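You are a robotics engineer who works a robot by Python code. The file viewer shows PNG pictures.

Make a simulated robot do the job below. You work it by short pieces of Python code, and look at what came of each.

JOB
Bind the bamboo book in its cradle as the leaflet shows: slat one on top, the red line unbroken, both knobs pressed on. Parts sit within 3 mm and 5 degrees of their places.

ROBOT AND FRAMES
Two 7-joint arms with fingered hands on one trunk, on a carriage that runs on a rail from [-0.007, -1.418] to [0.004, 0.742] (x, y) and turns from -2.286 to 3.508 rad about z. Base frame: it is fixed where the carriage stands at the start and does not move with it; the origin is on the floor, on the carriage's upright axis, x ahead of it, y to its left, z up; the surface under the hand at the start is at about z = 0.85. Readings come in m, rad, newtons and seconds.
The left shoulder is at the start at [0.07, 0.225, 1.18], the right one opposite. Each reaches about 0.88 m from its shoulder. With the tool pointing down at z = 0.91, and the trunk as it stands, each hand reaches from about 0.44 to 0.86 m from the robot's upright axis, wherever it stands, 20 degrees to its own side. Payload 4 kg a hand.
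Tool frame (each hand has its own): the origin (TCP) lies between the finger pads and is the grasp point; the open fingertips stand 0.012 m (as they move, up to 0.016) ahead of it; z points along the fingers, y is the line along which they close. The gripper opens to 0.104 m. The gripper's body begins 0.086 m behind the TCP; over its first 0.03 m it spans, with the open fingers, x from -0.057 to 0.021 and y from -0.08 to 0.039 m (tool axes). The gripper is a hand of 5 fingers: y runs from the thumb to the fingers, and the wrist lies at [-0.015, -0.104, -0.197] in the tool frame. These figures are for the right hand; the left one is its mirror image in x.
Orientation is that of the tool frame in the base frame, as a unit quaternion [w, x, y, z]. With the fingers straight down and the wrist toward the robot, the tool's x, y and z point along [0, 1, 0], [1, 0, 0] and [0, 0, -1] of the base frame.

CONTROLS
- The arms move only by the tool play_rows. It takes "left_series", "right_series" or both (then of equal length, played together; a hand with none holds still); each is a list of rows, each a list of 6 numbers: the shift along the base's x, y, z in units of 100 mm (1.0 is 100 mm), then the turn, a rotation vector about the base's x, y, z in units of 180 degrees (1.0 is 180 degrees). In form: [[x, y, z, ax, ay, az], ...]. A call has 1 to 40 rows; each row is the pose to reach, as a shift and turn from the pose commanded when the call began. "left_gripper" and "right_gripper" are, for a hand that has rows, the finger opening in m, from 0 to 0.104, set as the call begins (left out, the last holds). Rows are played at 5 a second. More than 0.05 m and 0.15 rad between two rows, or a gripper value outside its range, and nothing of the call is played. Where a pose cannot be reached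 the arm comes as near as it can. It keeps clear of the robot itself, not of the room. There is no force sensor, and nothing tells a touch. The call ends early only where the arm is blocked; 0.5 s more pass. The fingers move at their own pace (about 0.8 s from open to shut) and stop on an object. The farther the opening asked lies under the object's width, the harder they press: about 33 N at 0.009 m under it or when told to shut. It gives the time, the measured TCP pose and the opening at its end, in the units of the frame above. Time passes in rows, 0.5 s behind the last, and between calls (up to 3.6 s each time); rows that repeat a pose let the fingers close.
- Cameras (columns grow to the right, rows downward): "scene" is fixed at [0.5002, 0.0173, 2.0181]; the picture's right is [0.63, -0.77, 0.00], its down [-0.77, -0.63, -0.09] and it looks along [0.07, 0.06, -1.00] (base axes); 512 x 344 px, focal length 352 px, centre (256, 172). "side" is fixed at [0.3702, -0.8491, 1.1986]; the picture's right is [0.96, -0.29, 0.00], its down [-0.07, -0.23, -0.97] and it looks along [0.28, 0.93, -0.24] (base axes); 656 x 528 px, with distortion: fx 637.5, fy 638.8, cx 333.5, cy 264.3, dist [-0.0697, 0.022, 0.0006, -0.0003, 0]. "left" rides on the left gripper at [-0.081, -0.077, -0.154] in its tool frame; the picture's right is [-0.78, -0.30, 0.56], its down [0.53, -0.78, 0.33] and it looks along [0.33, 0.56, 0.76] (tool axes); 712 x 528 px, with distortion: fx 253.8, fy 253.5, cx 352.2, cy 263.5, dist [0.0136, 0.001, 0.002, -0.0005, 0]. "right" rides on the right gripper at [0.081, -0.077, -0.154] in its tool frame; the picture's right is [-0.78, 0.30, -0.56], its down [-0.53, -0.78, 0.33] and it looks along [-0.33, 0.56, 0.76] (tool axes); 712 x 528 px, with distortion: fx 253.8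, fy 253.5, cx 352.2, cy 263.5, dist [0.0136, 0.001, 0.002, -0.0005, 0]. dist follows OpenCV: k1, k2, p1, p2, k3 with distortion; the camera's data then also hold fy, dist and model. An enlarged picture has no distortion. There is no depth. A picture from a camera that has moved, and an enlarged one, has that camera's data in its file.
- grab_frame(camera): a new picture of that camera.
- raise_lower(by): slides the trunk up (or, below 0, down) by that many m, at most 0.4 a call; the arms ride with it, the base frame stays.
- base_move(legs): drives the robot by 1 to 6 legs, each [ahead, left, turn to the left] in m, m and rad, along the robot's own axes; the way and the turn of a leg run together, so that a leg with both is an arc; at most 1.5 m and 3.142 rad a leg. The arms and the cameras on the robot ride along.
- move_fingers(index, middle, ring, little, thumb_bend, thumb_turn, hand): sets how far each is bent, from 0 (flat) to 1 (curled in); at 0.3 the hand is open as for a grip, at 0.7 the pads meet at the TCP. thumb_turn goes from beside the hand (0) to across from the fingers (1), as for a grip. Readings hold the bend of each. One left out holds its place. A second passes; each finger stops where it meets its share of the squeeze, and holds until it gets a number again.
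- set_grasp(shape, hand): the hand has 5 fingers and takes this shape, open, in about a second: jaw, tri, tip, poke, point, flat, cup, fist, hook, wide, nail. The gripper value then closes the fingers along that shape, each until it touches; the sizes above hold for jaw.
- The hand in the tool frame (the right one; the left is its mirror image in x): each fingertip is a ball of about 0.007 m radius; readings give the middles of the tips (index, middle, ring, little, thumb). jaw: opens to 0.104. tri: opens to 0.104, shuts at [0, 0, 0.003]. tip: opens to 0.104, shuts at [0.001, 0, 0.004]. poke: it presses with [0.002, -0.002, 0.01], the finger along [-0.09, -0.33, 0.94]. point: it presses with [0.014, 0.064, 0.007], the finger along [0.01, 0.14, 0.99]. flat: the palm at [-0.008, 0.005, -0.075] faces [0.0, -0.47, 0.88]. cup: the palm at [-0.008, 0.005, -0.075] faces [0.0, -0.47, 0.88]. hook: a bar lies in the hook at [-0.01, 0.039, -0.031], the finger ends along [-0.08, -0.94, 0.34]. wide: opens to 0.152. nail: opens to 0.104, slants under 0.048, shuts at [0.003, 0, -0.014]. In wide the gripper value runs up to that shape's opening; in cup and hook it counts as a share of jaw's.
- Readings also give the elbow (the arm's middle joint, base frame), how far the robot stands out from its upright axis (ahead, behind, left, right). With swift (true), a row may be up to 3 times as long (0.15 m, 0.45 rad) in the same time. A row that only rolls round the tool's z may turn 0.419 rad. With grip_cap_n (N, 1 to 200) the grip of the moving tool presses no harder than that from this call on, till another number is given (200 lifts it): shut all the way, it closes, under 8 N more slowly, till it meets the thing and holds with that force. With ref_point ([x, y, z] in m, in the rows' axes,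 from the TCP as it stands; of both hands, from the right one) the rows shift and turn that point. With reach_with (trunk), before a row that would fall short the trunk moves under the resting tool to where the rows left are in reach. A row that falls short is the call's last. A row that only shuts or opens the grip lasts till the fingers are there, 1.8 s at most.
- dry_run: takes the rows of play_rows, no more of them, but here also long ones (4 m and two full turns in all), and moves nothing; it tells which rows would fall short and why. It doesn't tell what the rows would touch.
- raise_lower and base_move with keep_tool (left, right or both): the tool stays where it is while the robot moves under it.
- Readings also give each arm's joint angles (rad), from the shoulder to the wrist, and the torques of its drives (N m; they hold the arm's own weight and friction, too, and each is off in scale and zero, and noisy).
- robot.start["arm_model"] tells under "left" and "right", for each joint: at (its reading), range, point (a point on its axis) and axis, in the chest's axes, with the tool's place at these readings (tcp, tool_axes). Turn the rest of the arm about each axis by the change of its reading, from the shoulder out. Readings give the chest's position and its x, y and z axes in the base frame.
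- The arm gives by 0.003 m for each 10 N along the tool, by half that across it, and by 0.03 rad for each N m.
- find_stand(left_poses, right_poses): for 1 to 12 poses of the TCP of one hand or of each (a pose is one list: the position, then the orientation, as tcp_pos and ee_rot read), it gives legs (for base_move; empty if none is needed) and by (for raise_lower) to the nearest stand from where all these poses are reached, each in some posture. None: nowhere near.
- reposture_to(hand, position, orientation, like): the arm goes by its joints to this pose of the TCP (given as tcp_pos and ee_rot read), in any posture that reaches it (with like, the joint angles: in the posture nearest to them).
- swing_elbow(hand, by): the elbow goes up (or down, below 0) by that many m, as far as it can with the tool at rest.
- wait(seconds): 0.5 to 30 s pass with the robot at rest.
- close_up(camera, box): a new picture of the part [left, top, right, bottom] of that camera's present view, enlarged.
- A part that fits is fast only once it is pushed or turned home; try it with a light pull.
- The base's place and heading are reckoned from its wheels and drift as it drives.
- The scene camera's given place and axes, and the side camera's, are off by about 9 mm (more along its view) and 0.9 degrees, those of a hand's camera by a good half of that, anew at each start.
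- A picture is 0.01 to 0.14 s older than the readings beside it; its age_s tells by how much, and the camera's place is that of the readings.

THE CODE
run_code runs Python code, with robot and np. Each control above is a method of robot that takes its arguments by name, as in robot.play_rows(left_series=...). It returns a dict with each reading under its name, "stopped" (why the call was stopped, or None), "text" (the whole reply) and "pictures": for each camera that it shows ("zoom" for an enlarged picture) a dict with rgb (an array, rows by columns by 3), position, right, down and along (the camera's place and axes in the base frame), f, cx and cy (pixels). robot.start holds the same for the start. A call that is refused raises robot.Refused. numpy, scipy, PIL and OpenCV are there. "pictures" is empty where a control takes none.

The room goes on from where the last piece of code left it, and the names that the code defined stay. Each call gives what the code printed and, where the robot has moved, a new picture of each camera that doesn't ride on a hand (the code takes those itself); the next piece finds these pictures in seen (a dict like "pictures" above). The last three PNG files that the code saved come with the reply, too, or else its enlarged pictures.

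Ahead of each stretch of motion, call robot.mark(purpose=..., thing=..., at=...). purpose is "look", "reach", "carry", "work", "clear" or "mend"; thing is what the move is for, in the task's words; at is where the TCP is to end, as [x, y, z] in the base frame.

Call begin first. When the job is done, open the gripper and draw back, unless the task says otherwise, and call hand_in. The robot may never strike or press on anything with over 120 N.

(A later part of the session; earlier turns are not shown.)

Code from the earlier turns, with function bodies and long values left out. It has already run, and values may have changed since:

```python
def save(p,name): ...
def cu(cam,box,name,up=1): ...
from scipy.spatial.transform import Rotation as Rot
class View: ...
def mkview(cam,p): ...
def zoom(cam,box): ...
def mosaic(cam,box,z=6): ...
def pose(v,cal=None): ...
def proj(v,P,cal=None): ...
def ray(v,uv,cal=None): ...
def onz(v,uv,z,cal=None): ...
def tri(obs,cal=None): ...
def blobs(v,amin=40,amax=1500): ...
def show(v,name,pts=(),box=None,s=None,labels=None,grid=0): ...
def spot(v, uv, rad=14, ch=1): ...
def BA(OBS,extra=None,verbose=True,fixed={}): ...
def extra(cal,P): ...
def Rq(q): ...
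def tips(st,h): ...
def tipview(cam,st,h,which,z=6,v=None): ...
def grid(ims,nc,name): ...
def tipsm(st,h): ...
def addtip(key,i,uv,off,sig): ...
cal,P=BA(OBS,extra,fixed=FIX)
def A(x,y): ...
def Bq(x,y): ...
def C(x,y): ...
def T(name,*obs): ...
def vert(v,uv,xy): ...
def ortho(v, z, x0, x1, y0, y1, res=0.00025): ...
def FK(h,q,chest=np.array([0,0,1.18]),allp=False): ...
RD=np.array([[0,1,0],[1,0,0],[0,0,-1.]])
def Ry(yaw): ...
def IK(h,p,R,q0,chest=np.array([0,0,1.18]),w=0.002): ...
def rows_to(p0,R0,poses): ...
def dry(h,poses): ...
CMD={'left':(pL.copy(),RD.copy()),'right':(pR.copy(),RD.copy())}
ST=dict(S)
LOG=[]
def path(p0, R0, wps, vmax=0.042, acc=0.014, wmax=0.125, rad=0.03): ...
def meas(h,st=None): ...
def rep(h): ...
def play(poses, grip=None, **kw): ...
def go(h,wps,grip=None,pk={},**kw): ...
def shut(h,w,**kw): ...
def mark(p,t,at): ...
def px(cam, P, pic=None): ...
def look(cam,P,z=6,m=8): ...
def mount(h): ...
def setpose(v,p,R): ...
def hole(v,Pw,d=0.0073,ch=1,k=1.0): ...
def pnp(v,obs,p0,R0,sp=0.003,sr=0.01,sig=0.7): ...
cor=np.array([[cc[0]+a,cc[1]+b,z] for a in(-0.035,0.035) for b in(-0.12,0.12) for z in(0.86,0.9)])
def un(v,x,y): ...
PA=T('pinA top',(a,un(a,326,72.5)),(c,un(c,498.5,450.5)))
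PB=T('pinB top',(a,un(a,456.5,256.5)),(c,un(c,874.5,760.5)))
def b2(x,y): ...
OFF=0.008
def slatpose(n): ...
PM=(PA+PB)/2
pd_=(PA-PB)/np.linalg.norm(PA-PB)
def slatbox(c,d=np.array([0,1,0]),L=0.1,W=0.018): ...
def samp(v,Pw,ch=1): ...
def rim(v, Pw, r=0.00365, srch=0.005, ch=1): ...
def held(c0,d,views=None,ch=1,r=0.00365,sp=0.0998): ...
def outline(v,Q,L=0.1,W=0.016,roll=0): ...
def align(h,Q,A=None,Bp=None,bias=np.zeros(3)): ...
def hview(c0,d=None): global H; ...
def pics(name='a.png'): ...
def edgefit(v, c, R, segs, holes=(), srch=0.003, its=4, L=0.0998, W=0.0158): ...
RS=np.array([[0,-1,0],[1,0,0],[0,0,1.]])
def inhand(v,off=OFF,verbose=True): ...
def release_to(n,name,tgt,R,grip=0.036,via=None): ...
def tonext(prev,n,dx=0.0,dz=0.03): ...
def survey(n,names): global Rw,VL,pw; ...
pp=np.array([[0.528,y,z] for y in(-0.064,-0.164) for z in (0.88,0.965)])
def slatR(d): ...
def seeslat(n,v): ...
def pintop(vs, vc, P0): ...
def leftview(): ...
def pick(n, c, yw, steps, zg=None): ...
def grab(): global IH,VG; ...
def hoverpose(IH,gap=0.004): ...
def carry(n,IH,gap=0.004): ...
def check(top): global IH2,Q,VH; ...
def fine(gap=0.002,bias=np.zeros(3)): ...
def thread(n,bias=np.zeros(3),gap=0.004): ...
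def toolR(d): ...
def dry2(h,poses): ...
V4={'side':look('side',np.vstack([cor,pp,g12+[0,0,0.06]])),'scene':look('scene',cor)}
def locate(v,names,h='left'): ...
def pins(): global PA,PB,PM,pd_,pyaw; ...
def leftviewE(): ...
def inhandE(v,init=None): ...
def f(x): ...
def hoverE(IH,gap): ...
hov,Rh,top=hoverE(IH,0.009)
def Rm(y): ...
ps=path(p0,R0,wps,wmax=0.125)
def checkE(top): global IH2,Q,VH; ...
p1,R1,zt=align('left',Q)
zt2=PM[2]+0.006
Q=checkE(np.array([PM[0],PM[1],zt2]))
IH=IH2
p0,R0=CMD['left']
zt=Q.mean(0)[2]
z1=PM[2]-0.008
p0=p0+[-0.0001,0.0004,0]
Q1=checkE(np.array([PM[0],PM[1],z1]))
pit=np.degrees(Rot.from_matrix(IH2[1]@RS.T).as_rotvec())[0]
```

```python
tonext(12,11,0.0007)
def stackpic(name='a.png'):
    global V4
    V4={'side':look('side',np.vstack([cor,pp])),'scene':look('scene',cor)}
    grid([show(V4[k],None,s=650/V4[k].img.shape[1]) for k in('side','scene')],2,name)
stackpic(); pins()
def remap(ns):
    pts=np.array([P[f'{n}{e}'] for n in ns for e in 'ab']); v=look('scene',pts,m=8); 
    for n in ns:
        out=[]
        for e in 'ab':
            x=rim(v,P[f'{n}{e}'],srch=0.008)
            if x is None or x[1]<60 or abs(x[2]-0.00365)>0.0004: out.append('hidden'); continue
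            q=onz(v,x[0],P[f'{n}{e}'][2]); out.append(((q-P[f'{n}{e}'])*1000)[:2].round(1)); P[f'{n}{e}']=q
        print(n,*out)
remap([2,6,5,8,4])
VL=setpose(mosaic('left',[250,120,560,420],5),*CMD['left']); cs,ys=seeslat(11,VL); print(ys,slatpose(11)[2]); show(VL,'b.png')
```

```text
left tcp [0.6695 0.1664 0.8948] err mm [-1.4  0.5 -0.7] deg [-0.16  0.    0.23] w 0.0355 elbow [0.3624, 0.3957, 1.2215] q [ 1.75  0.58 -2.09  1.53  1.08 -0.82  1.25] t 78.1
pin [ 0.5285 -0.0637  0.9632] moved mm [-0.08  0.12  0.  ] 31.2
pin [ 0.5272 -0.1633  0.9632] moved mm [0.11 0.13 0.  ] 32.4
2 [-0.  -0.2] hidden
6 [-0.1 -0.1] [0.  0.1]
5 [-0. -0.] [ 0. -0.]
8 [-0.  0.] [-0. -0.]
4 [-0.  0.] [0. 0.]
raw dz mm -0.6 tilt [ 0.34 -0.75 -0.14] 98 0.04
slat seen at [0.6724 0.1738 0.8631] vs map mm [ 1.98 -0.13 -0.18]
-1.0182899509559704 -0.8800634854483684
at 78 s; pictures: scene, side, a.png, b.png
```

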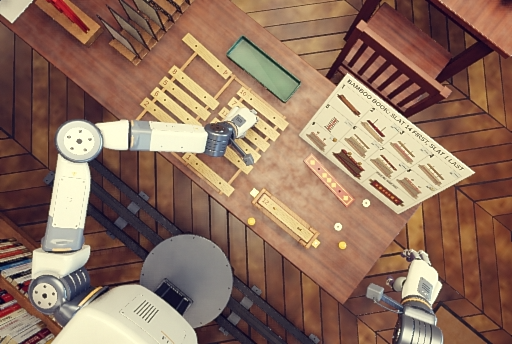

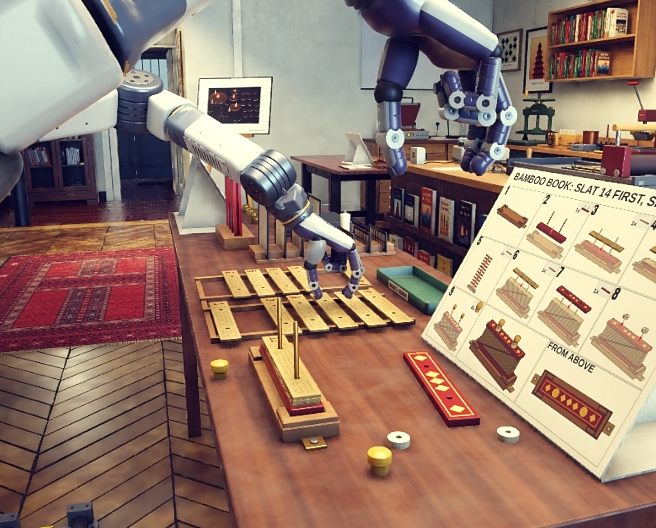

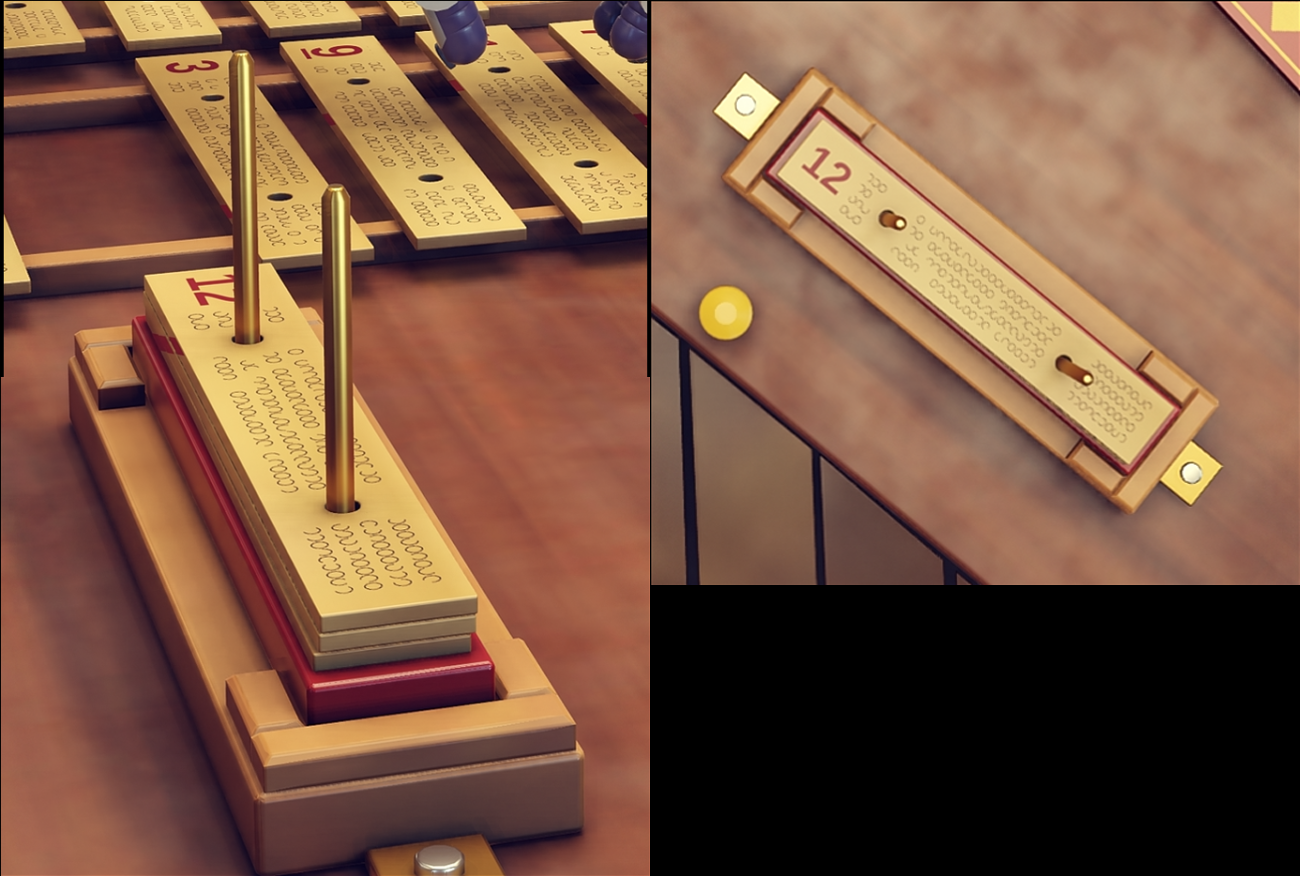

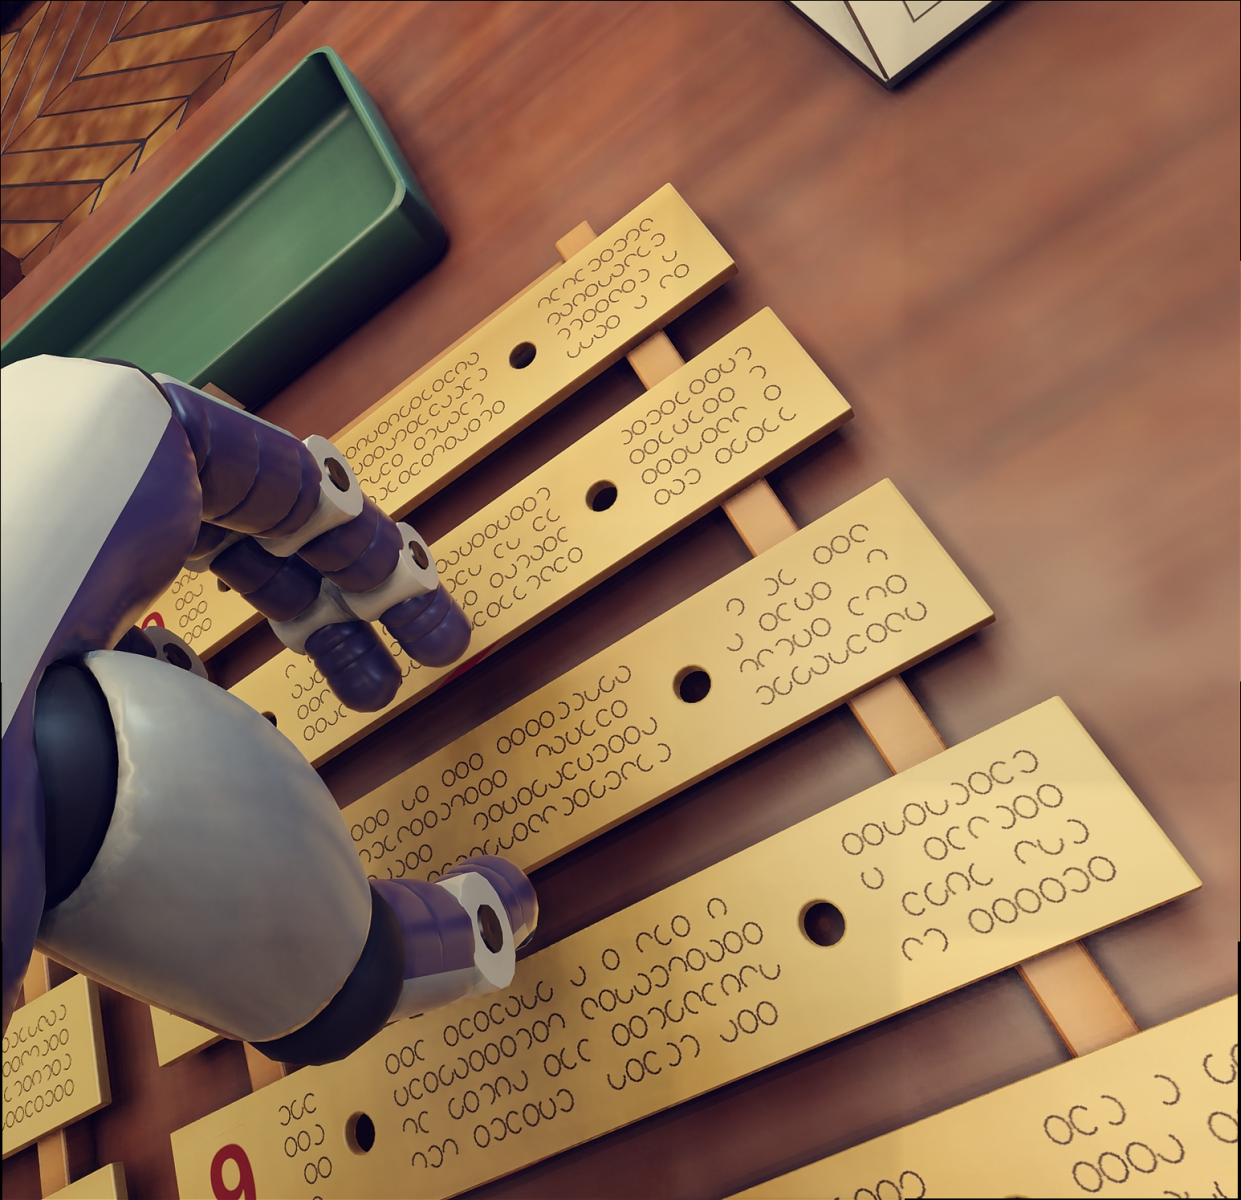

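```python
def pick(n,c,yw,steps,zg=None,grip=None):
    R=Ry(yw); d=R[:,0]; ex=R[:,1]; g=c-d*OFF; g[2]=c[2]+0.0022 if zg is None else zg
    mark('reach',f'slat {n}',g+ex*steps[-1][0]/1000)
    wps=[(g+ex*steps[0][0]/1000+[0,0,0.014],R,0.012,0.006)]+[(g+ex*a/1000+[0,0,h/1000],R,0.004 if i==0 else 0.0028,0.001) for i,(a,h) in enumerate(steps)]
    go('left',wps,grip=grip)
    v=leftview(); inhand(v); return v
v=pick(11,cs,ys,[(0.7,4.2),(4.7,4.0),(-1.8,3.6),(-0.2,0.4)],grip=0.032)
show(v,'a.png'); show(look('side',tips(ST,'left')[[0,1,4]],m=12),'b.png')
```

```text
left tcp [0.6708 0.1654 0.8687] err mm [-1.2 -0.4  3. ] deg [-0.08 -0.4  -0.2 ] w 0.0321 elbow [0.3666, 0.3943, 1.1993] q [ 1.68  0.56 -2.09  1.5   1.02 -0.79  1.27] t 80.4
in hand: centre mm [-0.12  8.24 -5.54] deg [ 0.36 -0.35  0.57] 99 0.03
at 80 s; pictures: scene, side, a.png, b.png
```

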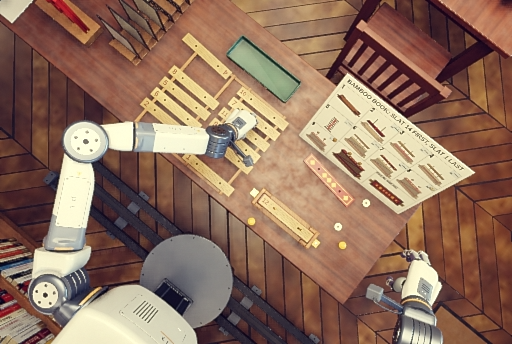

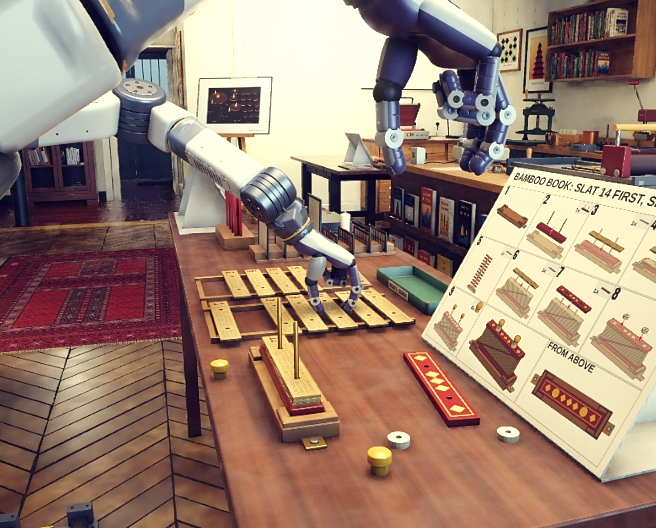

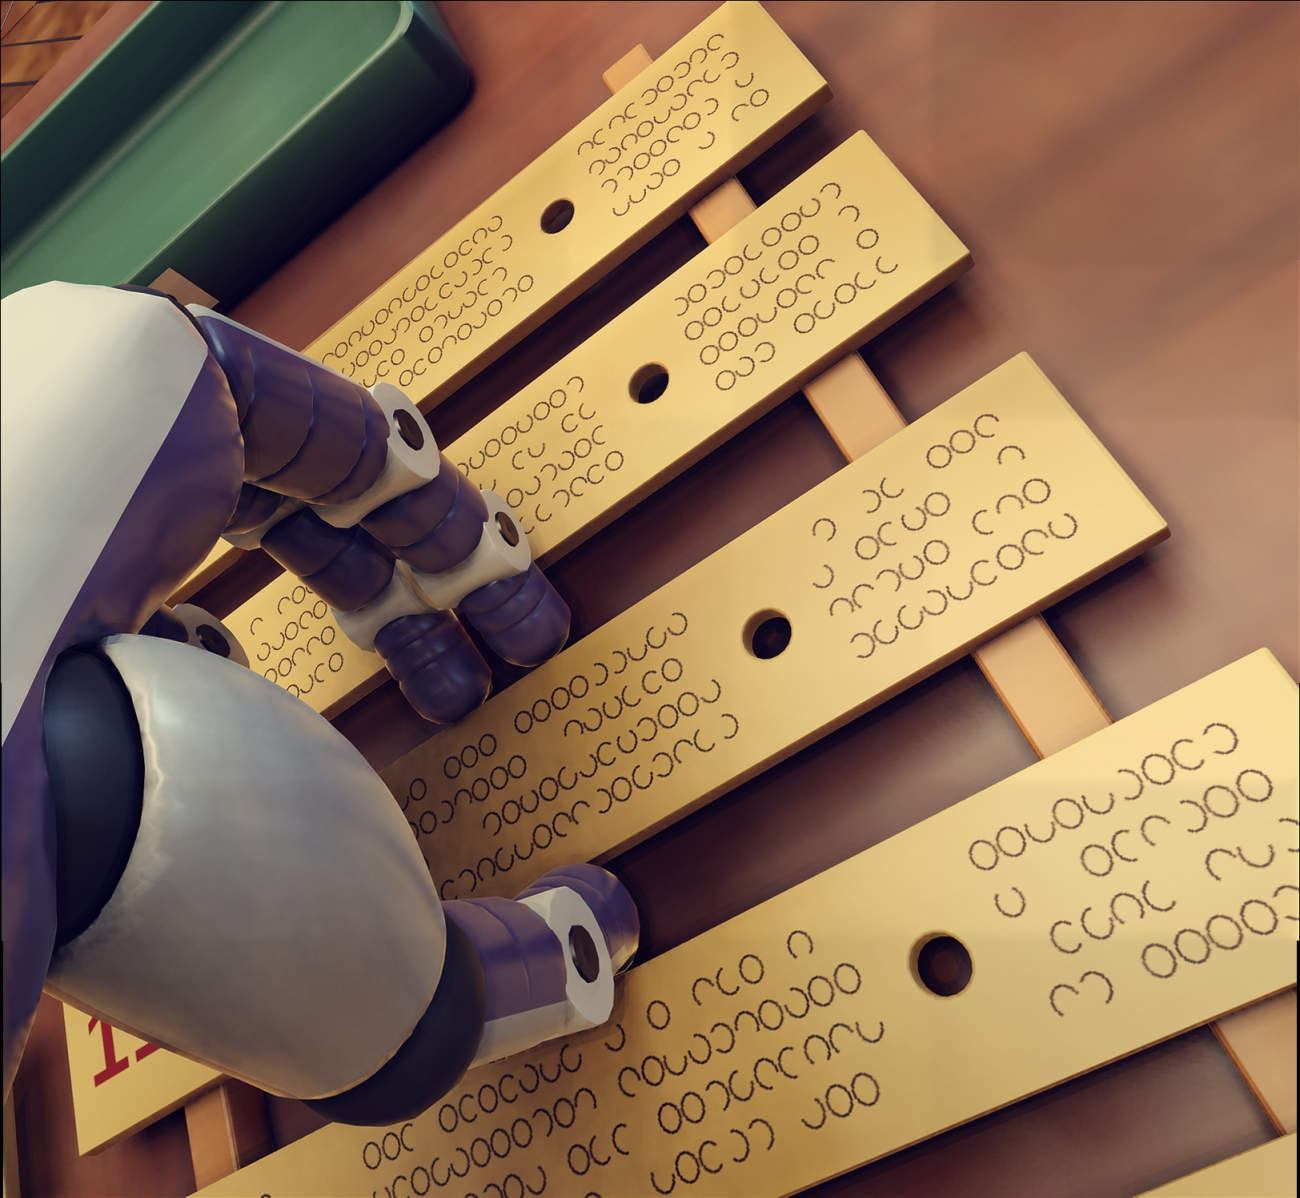

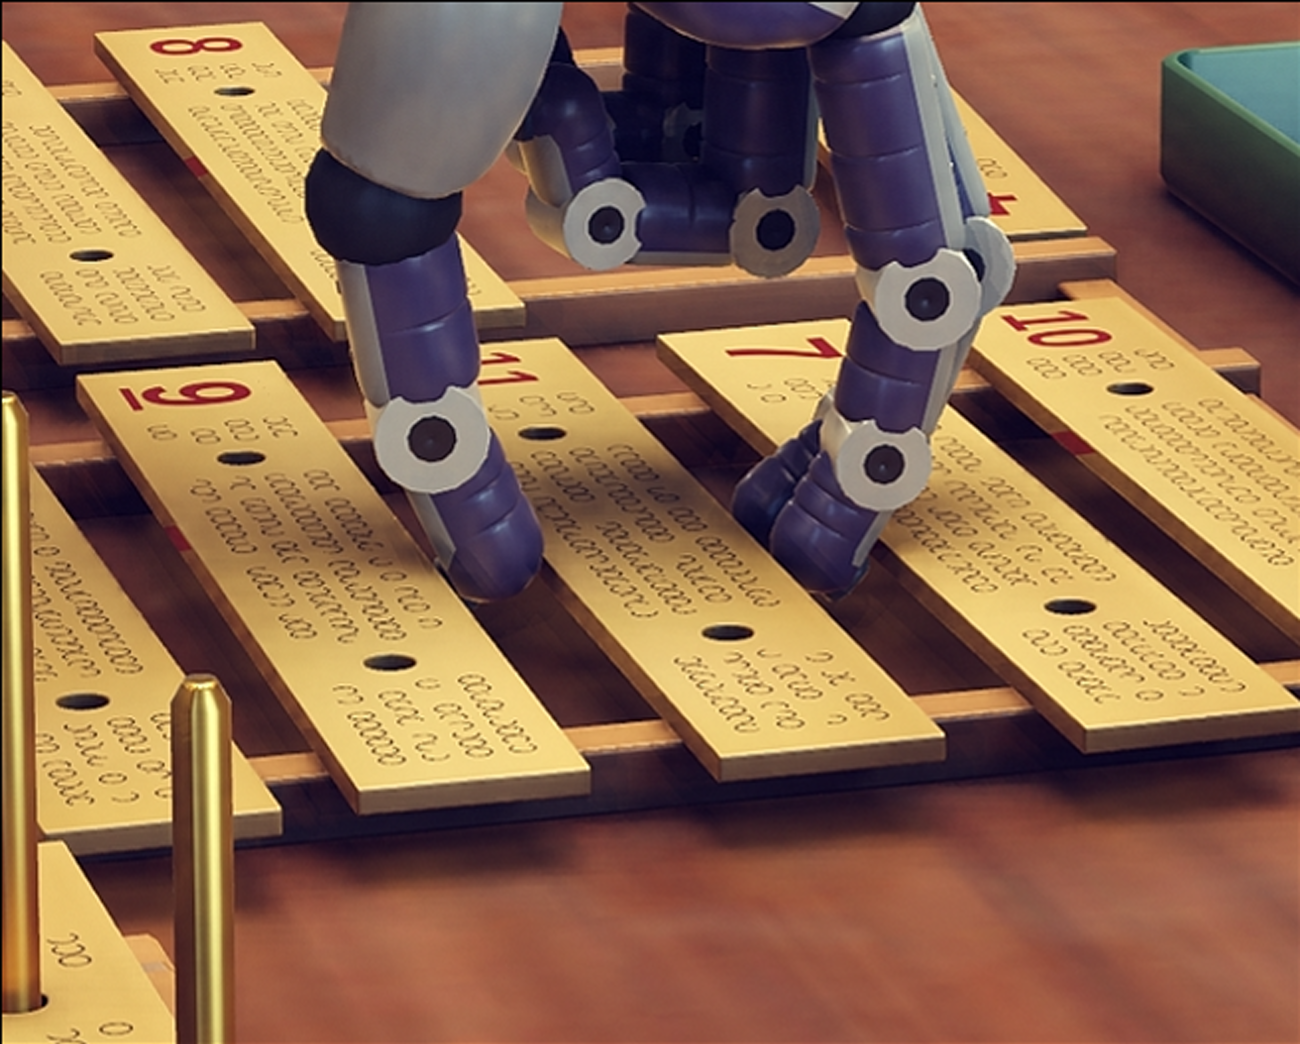

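```python
for c_,r_ in LOG[-2:]: print(r_['t'],r_['left_joint torques'],r_['left_fingertips'][:2],r_['left_fingertips'][4])
vs_=look('side',np.array([P[f'{n}{e}'] for n in (9,11,7,10) for e in 'ab']),m=8)
for n in (9,11,7,10):
    for e in 'ab':
        x=rim(vs_,P[f'{n}{e}'],srch=0.007)
        if x is not None: print(n,e,((onz(vs_,x[0],0.8633)-P[f'{n}{e}'])*1000).round(1),np.round(x[1:],4))
```

```text
78.1 [17.16, 0.94, 9.26, 0.03, -0.97, 0.1, -0.14] [[-0.009, 0.0245, 0.0041], [0.0088, 0.0253, 0.0039]] [-0.0002, -0.0258, 0.0025]
80.4 [14.61, 0.33, 7.51, -0.54, -0.73, 0.03, -0.16] [[-0.0088, 0.0228, 0.0045], [0.0081, 0.0225, 0.0037]] [-0.0005, -0.024, 0.0029]
9 a [-1.3 -0.1  0. ] [124.5768   0.0036   0.0001]
9 b [-1.8 -0.2  0.1] [153.4853   0.0035   0.0001]
11 a [-0.8 -0.2  0. ] [126.9025   0.0035   0.0001]
11 b [-0.5 -0.4  0.1] [154.6114   0.0035   0.0001]
7 a [ 6.2 -8.7  0. ] [65.2955  0.0037  0.0004]
7 b [ 1.8 -0.3  0.1] [162.7439   0.0035   0.0001]
10 a [-0.1 -0.   0. ] [150.9564   0.0035   0.0001]
10 b [-0.1 -0.2  0.1] [166.1032   0.0035   0.0001]
at 80 s; pictures: 618_zoom.png, 619_zoom.png
```

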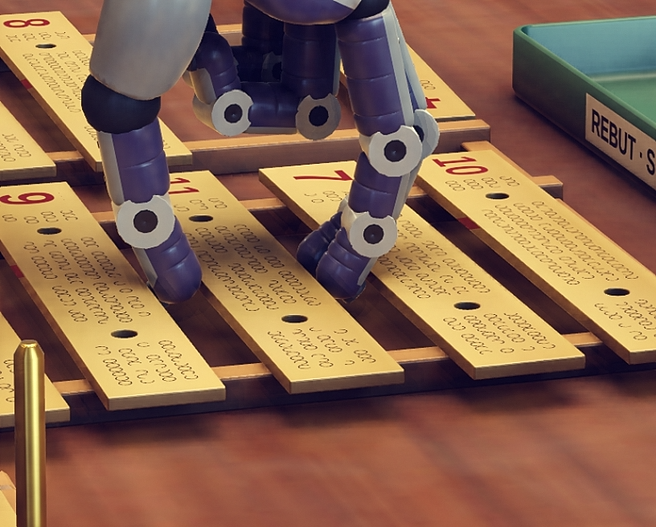

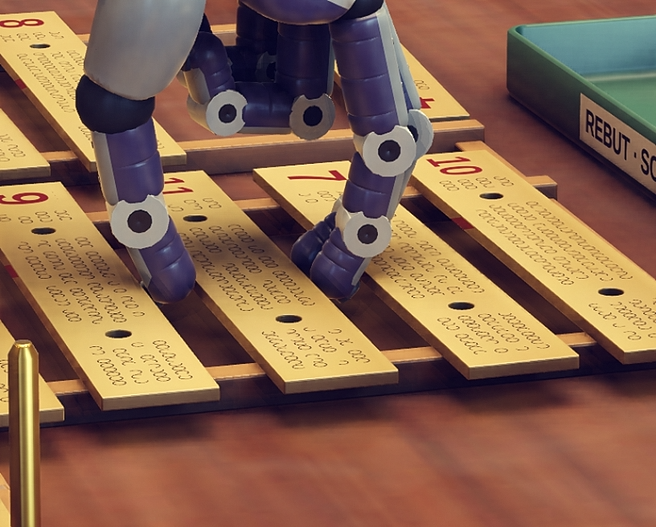

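```python
p0,R0=CMD['left']
play({'left':[(p0+[0,0,-0.0005],R0),(p0+[0,0,-0.001],R0)]},{'left':0.0},grip_cap_n=2)
print(ST['left_joint torques'],ST['left_fingertips'])
v=leftview(); inhand(v); show(look('side',tips(ST,'left')[[0,1,4]],m=12),'b.png')
```

```text
left tcp [0.6719 0.1651 0.8665] err mm [-0.1 -0.7  1.8] deg [-0.08 -0.4  -0.28] w 0.0313 elbow [0.3643, 0.3936, 1.1986] q [ 1.68  0.56 -2.09  1.5   1.01 -0.79  1.27] t 81.3
[15.45, 0.45, 7.4, -0.01, -0.64, 0.05, -0.18] [[-0.0088, 0.0205, 0.0042], [0.0094, 0.0206, 0.003], [0.025, -0.0075, -0.0585], [0.0365, -0.0081, -0.0641], [-0.0005, -0.024, 0.0029]]
in hand: centre mm [-1.08  8.62 -4.11] deg [ 0.36 -0.39  0.43] 99 0.05
at 81 s; pictures: scene, side, b.png
```

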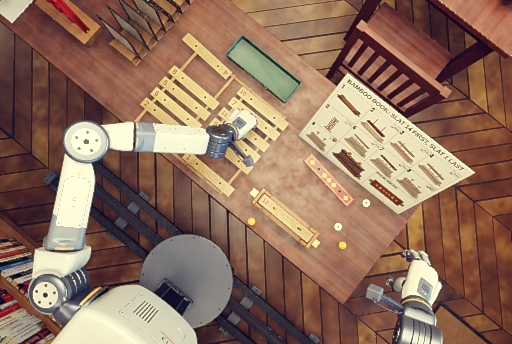

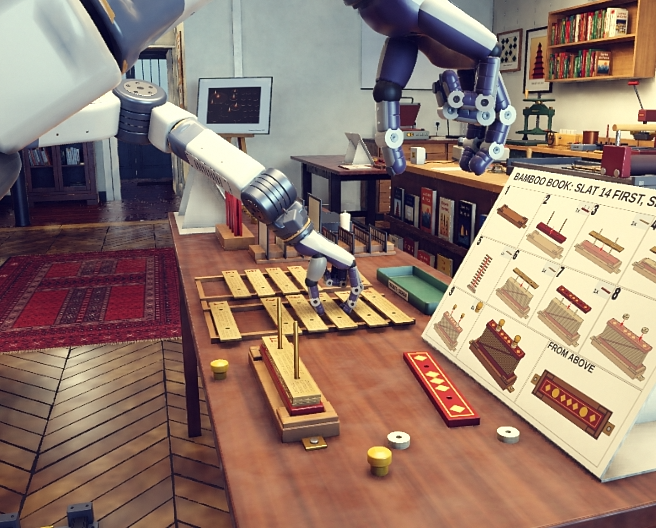

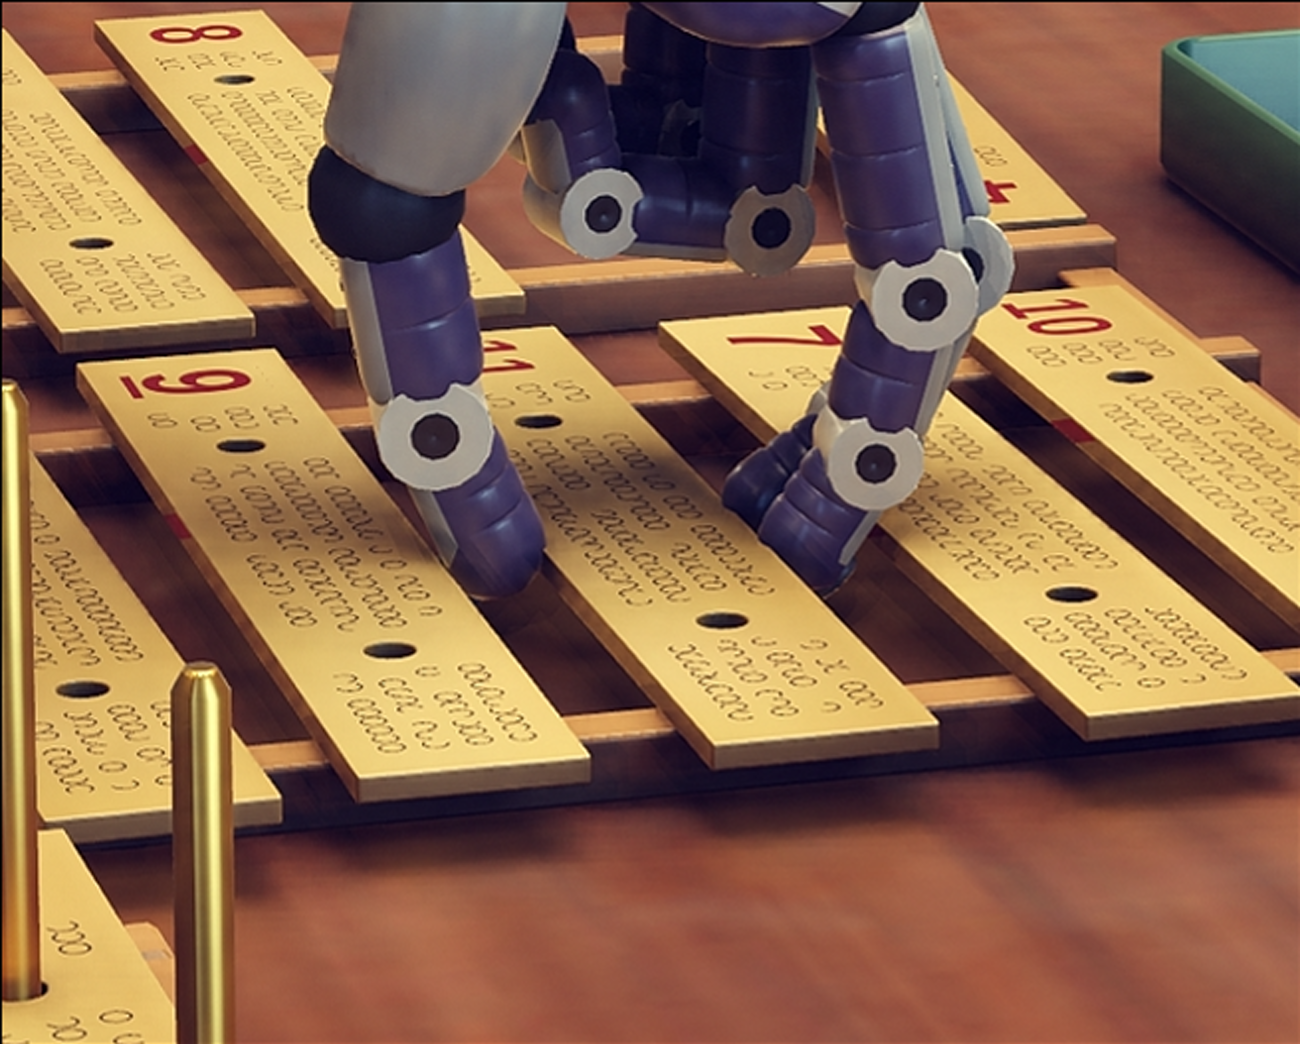

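```python
HERR=np.array([-0.003,0.0008,-0.0003])
PRED=np.array([1.2,0,1.4])
def hoverpose(IH,gap=0.004):
    c,R=IH; c=c+[-0.0001,-0.0005,0.0001]; Rn=Rot.from_rotvec(np.radians(PRED)).as_matrix()@RS
    Dm=slatR(pd_)@slatR(Rn[:,0]).T; top=np.array([PM[0],PM[1],PM[2]+0.004+gap])
    return top-Dm@c-HERR,Dm@RD,top
grab()
Q=carry(11,IH)
```

```text
left tcp [0.6719 0.1651 0.8666] err mm [-0.1 -0.7  1.9] deg [-0.08 -0.4  -0.28] w 0.0276 elbow [0.3643, 0.3936, 1.1986] q [ 1.68  0.56 -2.09  1.5   1.01 -0.79  1.27] t 82.0
in hand: centre mm [-0.61  8.62 -4.3 ] deg [ 0.35 -0.35  0.71] 99 0.04
left tcp [ 0.5296 -0.1219  0.9763] err mm [-1.7  0.5  0.4] deg [ 0.06  0.17 -0.08] w 0.0001 elbow [0.3959, 0.2017, 1.2738] q [ 1.88 -0.01 -1.91  1.63  1.19 -1.24  1.74] t 86.0
  no hole side 1 [49.5842  0.0042  0.0002]
holes [ 0.5285 -0.0586  0.9689] [ 0.5266 -0.1583  0.9737] n 3 res 15.27 vs pins mm [-0.02  5.06  5.67] [-0.63  4.99 10.51]
in hand: centre mm [ 1.02  4.39 -6.12] deg [  4.74 -10.4    0.64] 28 1.32
hand err mm [-4.92  9.65  1.63] yaw -0.02
at 86 s; pictures: scene, side, a.png
```

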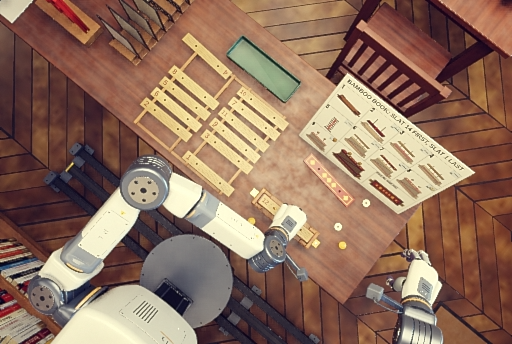

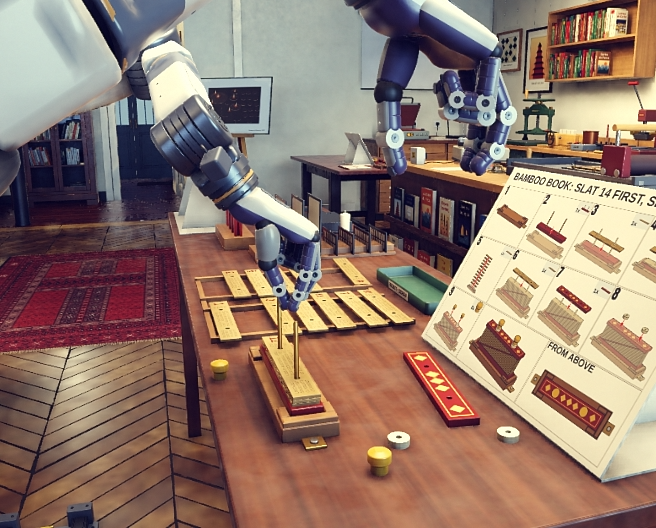

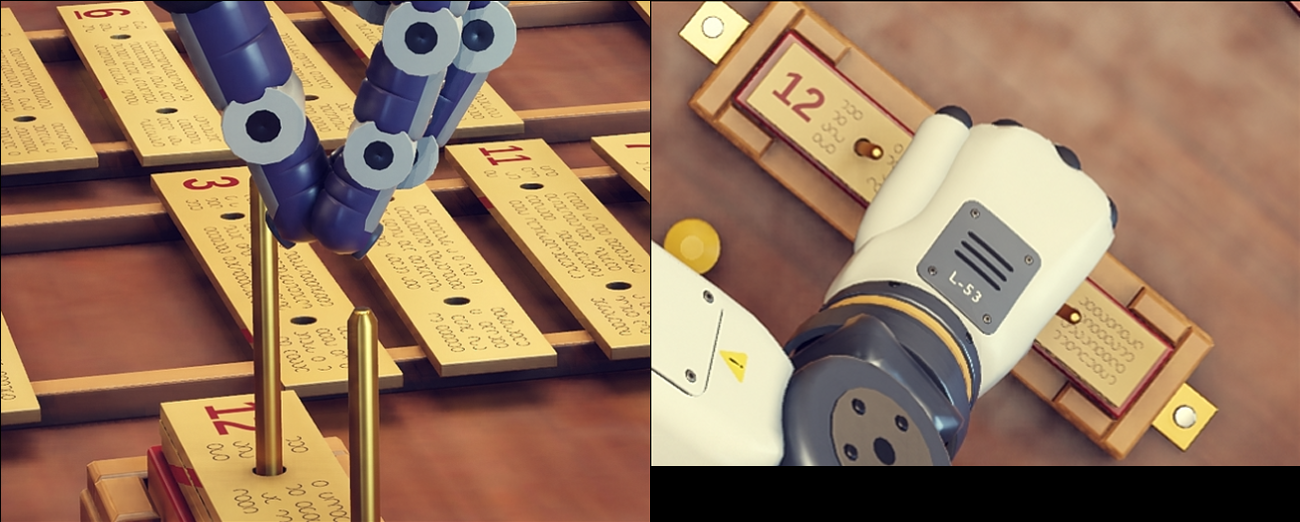

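```python
vs_=look('side',np.array([P[f'{n}{e}'] for n in (3,9,11,7,10) for e in 'ab']),m=16)
vc_=look('scene',np.array([P[f'{n}{e}'] for n in (3,9,11,7,10) for e in 'ab']),m=20)
show(vs_,'a.png'); show(vc_,'b.png',s=1.5)
remap([3,9,11,7,10])
xs={n:slatpose(n) for n in (3,9,11,7,10)}
def xat(n,y): c,d,_=slatpose(n); return c[0]+d[0]/d[1]*(y-c[1])
for a_,b_ in((3,9),(9,11),(11,7),(7,10)): print(a_,b_,round((xat(b_,0.166)-xat(a_,0.166))*1000-31.6,1))
```

```text
3 [-0.  0.] [0. 0.]
9 [-1.2  0. ] [-1.6  0. ]
11 [-0.9  0.5] [-2.2  0.5]
7 [ 1.5 -0. ] [ 2.2 -0. ]
10 [-0.1 -0.1] [-0.1 -0. ]
3 9 13.7
9 11 15.1
11 7 18.9
7 10 13.3
at 86 s; pictures: a.png, b.png
```

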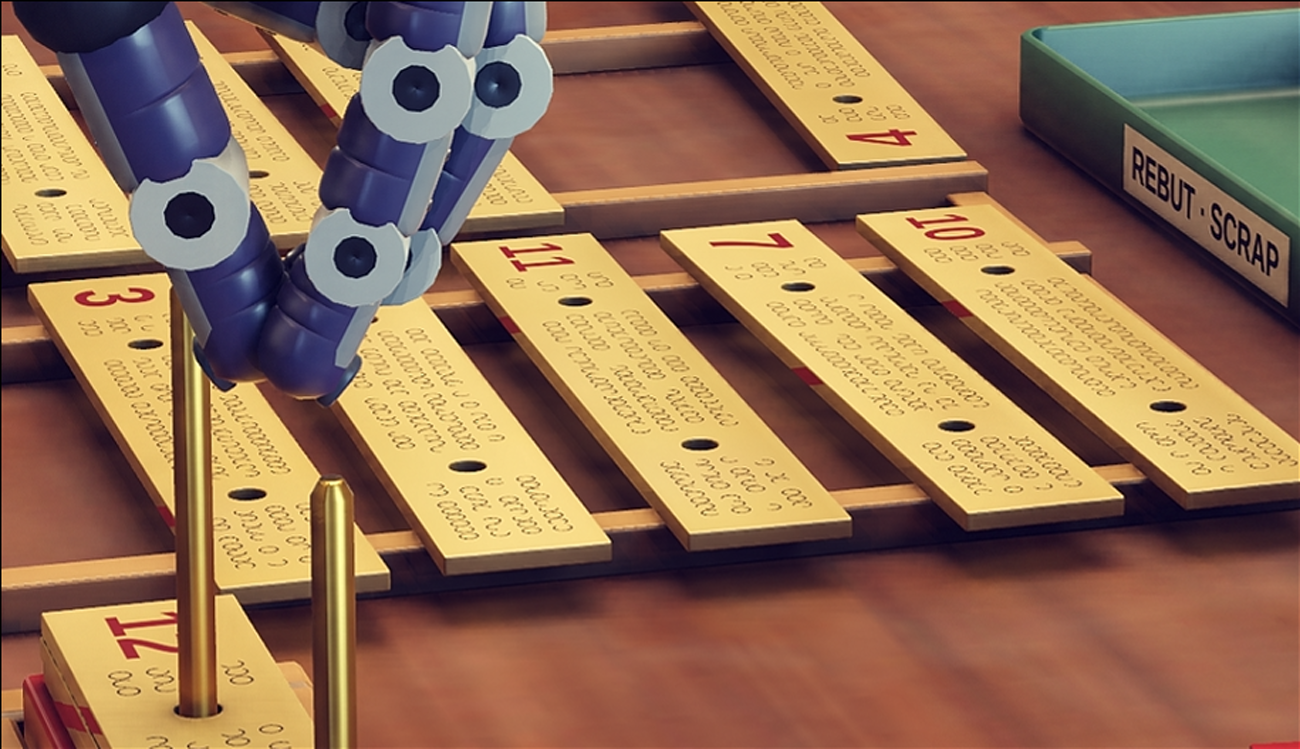

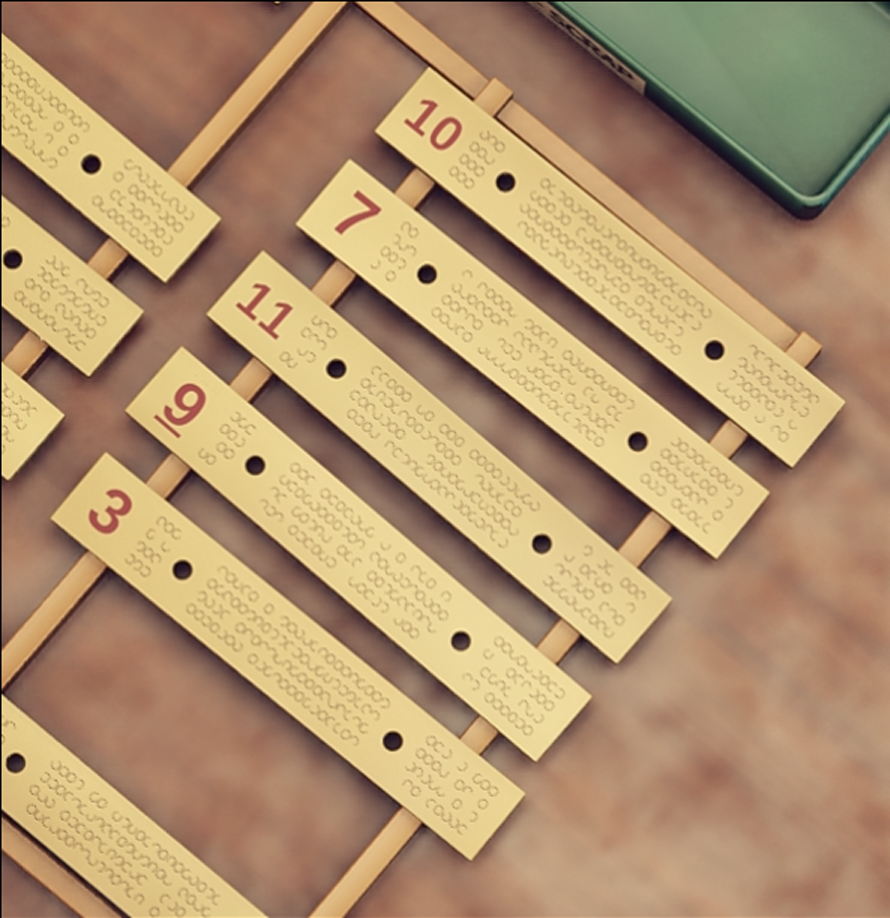

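```python
c,d,yw=slatpose(11); R=Ry(yw); g=c-d*OFF; g[2]=0.8655; tgt=g+R[:,1]*0.003+[0,0,0.026]
mark('mend','slat 11, which slipped and stayed on the rack',g)
p0,R0=CMD['left']
go('left',[(np.array([p0[0],p0[1],1.01]),R0,0.03,0.02),(np.array([tgt[0]-0.01,tgt[1]-0.03,0.98]),R,None,0.06),(tgt,R,0.02)],grip=0.033)
VL=setpose(mosaic('left',[250,120,560,420],5),*CMD['left']); cs,ys=seeslat(11,VL); print(ys,slatpose(11)[2])
def spread_pick(n,c,yw,o1=1.0,o2=2.5,w2=0.042,o3=0.6,w3=0.034,h1=5.0):
    R=Ry(yw); d=R[:,0]; ex=R[:,1]/1000; g=c-d*OFF; g[2]=c[2]+0.0020; up=np.array([0,0,0.001])
    go('left',[(g+ex*o1+up*14,R,0.012,0.006),(g+ex*o1+up*h1,R,0.004)])
    go('left',[(g+ex*o2+up*h1,R,0.0015)],grip=w2)
    print(ST['left_joint torques']); inhand(leftview())
    play({'left':[(g+ex*(o2+o3)/2+up*h1,R),(g+ex*o3+up*(h1-1),R),(g+ex*o3+up*2,R),(g+ex*o3,R)]},{'left':w3})
    print(ST['left_joint torques'])
    v=leftview(); return inhand(v)
IH=spread_pick(11,cs,ys); show(look('side',tips(ST,'left')[[0,1,4]],m=12),'b.png')
```

```text
left tcp [0.671  0.1673 0.8913] err mm [-0.6  0.9 -0.2] deg [ 0.16 -0.   -0.01] w 0.0326 elbow [0.3633, 0.395, 1.2144] q [ 1.73  0.58 -2.09  1.52  1.07 -0.81  1.23] t 89.5
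raw dz mm -0.68 tilt [-0.05 -0.82  0.07] 99 0.04
slat seen at [0.6702 0.1739 0.8631] vs map mm [ 1.42 -0.51 -0.21]
-1.54403858674912 -1.6141888766259127
left tcp [0.6704 0.1652 0.87  ] err mm [-0.6 -0.7 -0.1] deg [ 0.24  0.08 -0.08] w 0.0326 elbow [0.3641, 0.3937, 1.2016] q [ 1.69  0.56 -2.09  1.5   1.03 -0.79  1.25] t 90.6
left tcp [0.6715 0.1665 0.8706] err mm [-1.   0.6  0.5] deg [ 0.16 -0.   -0.24] w 0.0409 elbow [0.3641, 0.3937, 1.2016] q [ 1.69  0.56 -2.09  1.49  1.03 -0.79  1.25] t 91.2
[16.89, 1.22, 9.23, -0.29, -0.8, 0.18, -0.18]
in hand: centre mm [ 1.77  8.62 -2.57] deg [-0.01  0.14  0.08] 25 0.25
left tcp [0.67   0.1653 0.8653] err mm [-0.6 -0.6  0.2] deg [ 0.16 -0.   -0.24] w 0.0346 elbow [0.3648, 0.3919, 1.2005] q [ 1.67  0.56 -2.09  1.49  1.01 -0.79  1.26] t 92.9
[16.91, 1.24, 9.08, -0.7, -0.73, 0.16, -0.23]
in hand: centre mm [ 0.53  8.72 -3.46] deg [-0.01 -0.65  0.74] 99 0.03
at 93 s; pictures: scene, side, b.png
```

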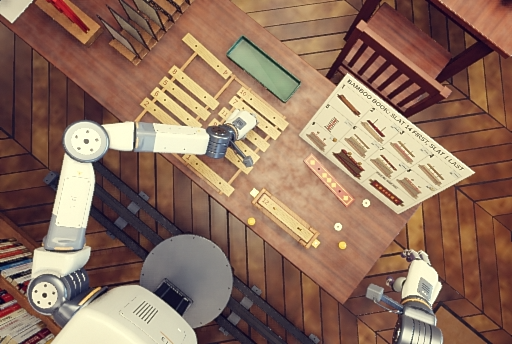

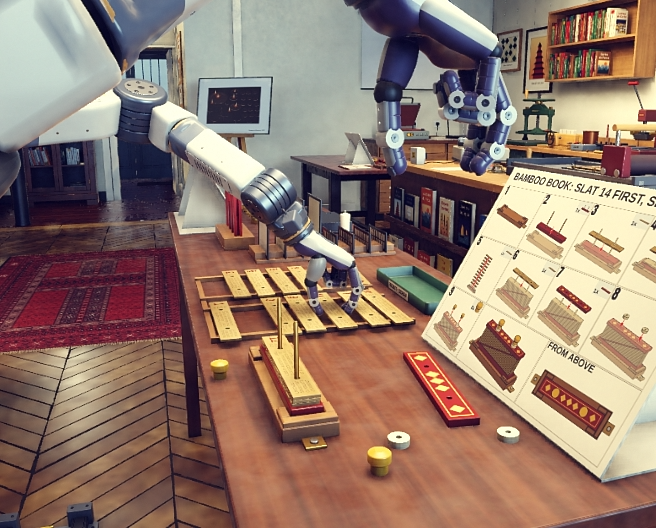

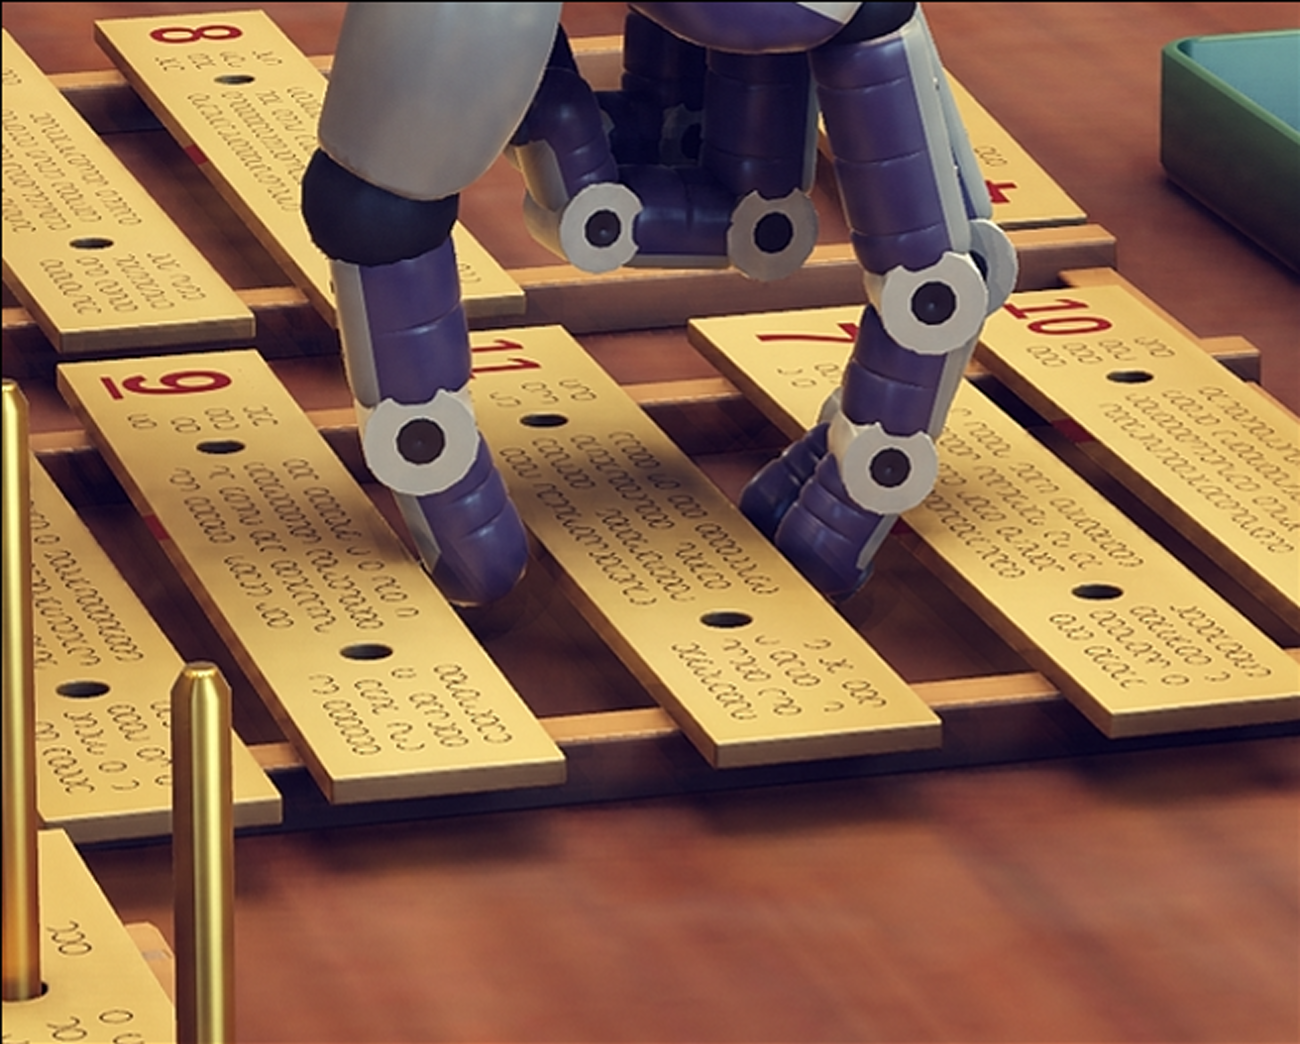

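```python
p0,R0=CMD['left']
play({'left':[(p0+[0.0003,0,-0.0019],R0)]})
print(ST['left_joint torques']); IH=inhand(leftview())
def lift(n):
    global IH
    p0,R0=CMD['left']
    mark('carry',f'slat {n} onto the pins',[0.531,-0.122,0.881+0.004*(15-n)+0.006])
    go('left',[(p0+[0,0,0.02],R0,0.008)])
    IH=inhand(leftview()); return ST['left_gripper_width']>0.018
if IH[0][2]>-0.0029:
    grab(); print(lift(11))
```

```text
left tcp [0.6701 0.1649 0.8655] err mm [-0.8 -1.   2.3] deg [ 0.24 -0.08 -0.08] w 0.0346 elbow [0.3645, 0.3906, 1.1999] q [ 1.67  0.56 -2.09  1.49  1.   -0.79  1.27] t 93.5
[15.63, 1.18, 7.95, 0.17, -0.74, 0.12, -0.07]
in hand: centre mm [ 1.09  8.78 -2.49] deg [-0.   -0.5   0.74] 99 0.02
left tcp [0.67   0.1652 0.8653] err mm [-0.9 -0.7  2.1] deg [ 0.24 -0.08 -0.08] w 0.0281 elbow [0.3645, 0.3906, 1.1999] q [ 1.67  0.56 -2.09  1.49  1.   -0.79  1.27] t 94.6
in hand: centre mm [ 0.88  8.67 -2.09] deg [-0.02  0.23  0.94] 99 0.03
left tcp [0.6695 0.1658 0.8822] err mm [-1.4 -0.1 -1. ] deg [ 0.24  0.08 -0.24] w 0.0276 elbow [0.3673, 0.3939, 1.214] q [ 1.69  0.57 -2.08  1.51  1.03 -0.8   1.24] t 95.7
in hand: centre mm [ 0.78  8.74 -2.15] deg [-0.06  0.32  0.05] 93 0.02
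True
at 96 s; pictures: scene, side, 751_zoom.png, 752_zoom.png, 753_zoom.png
```

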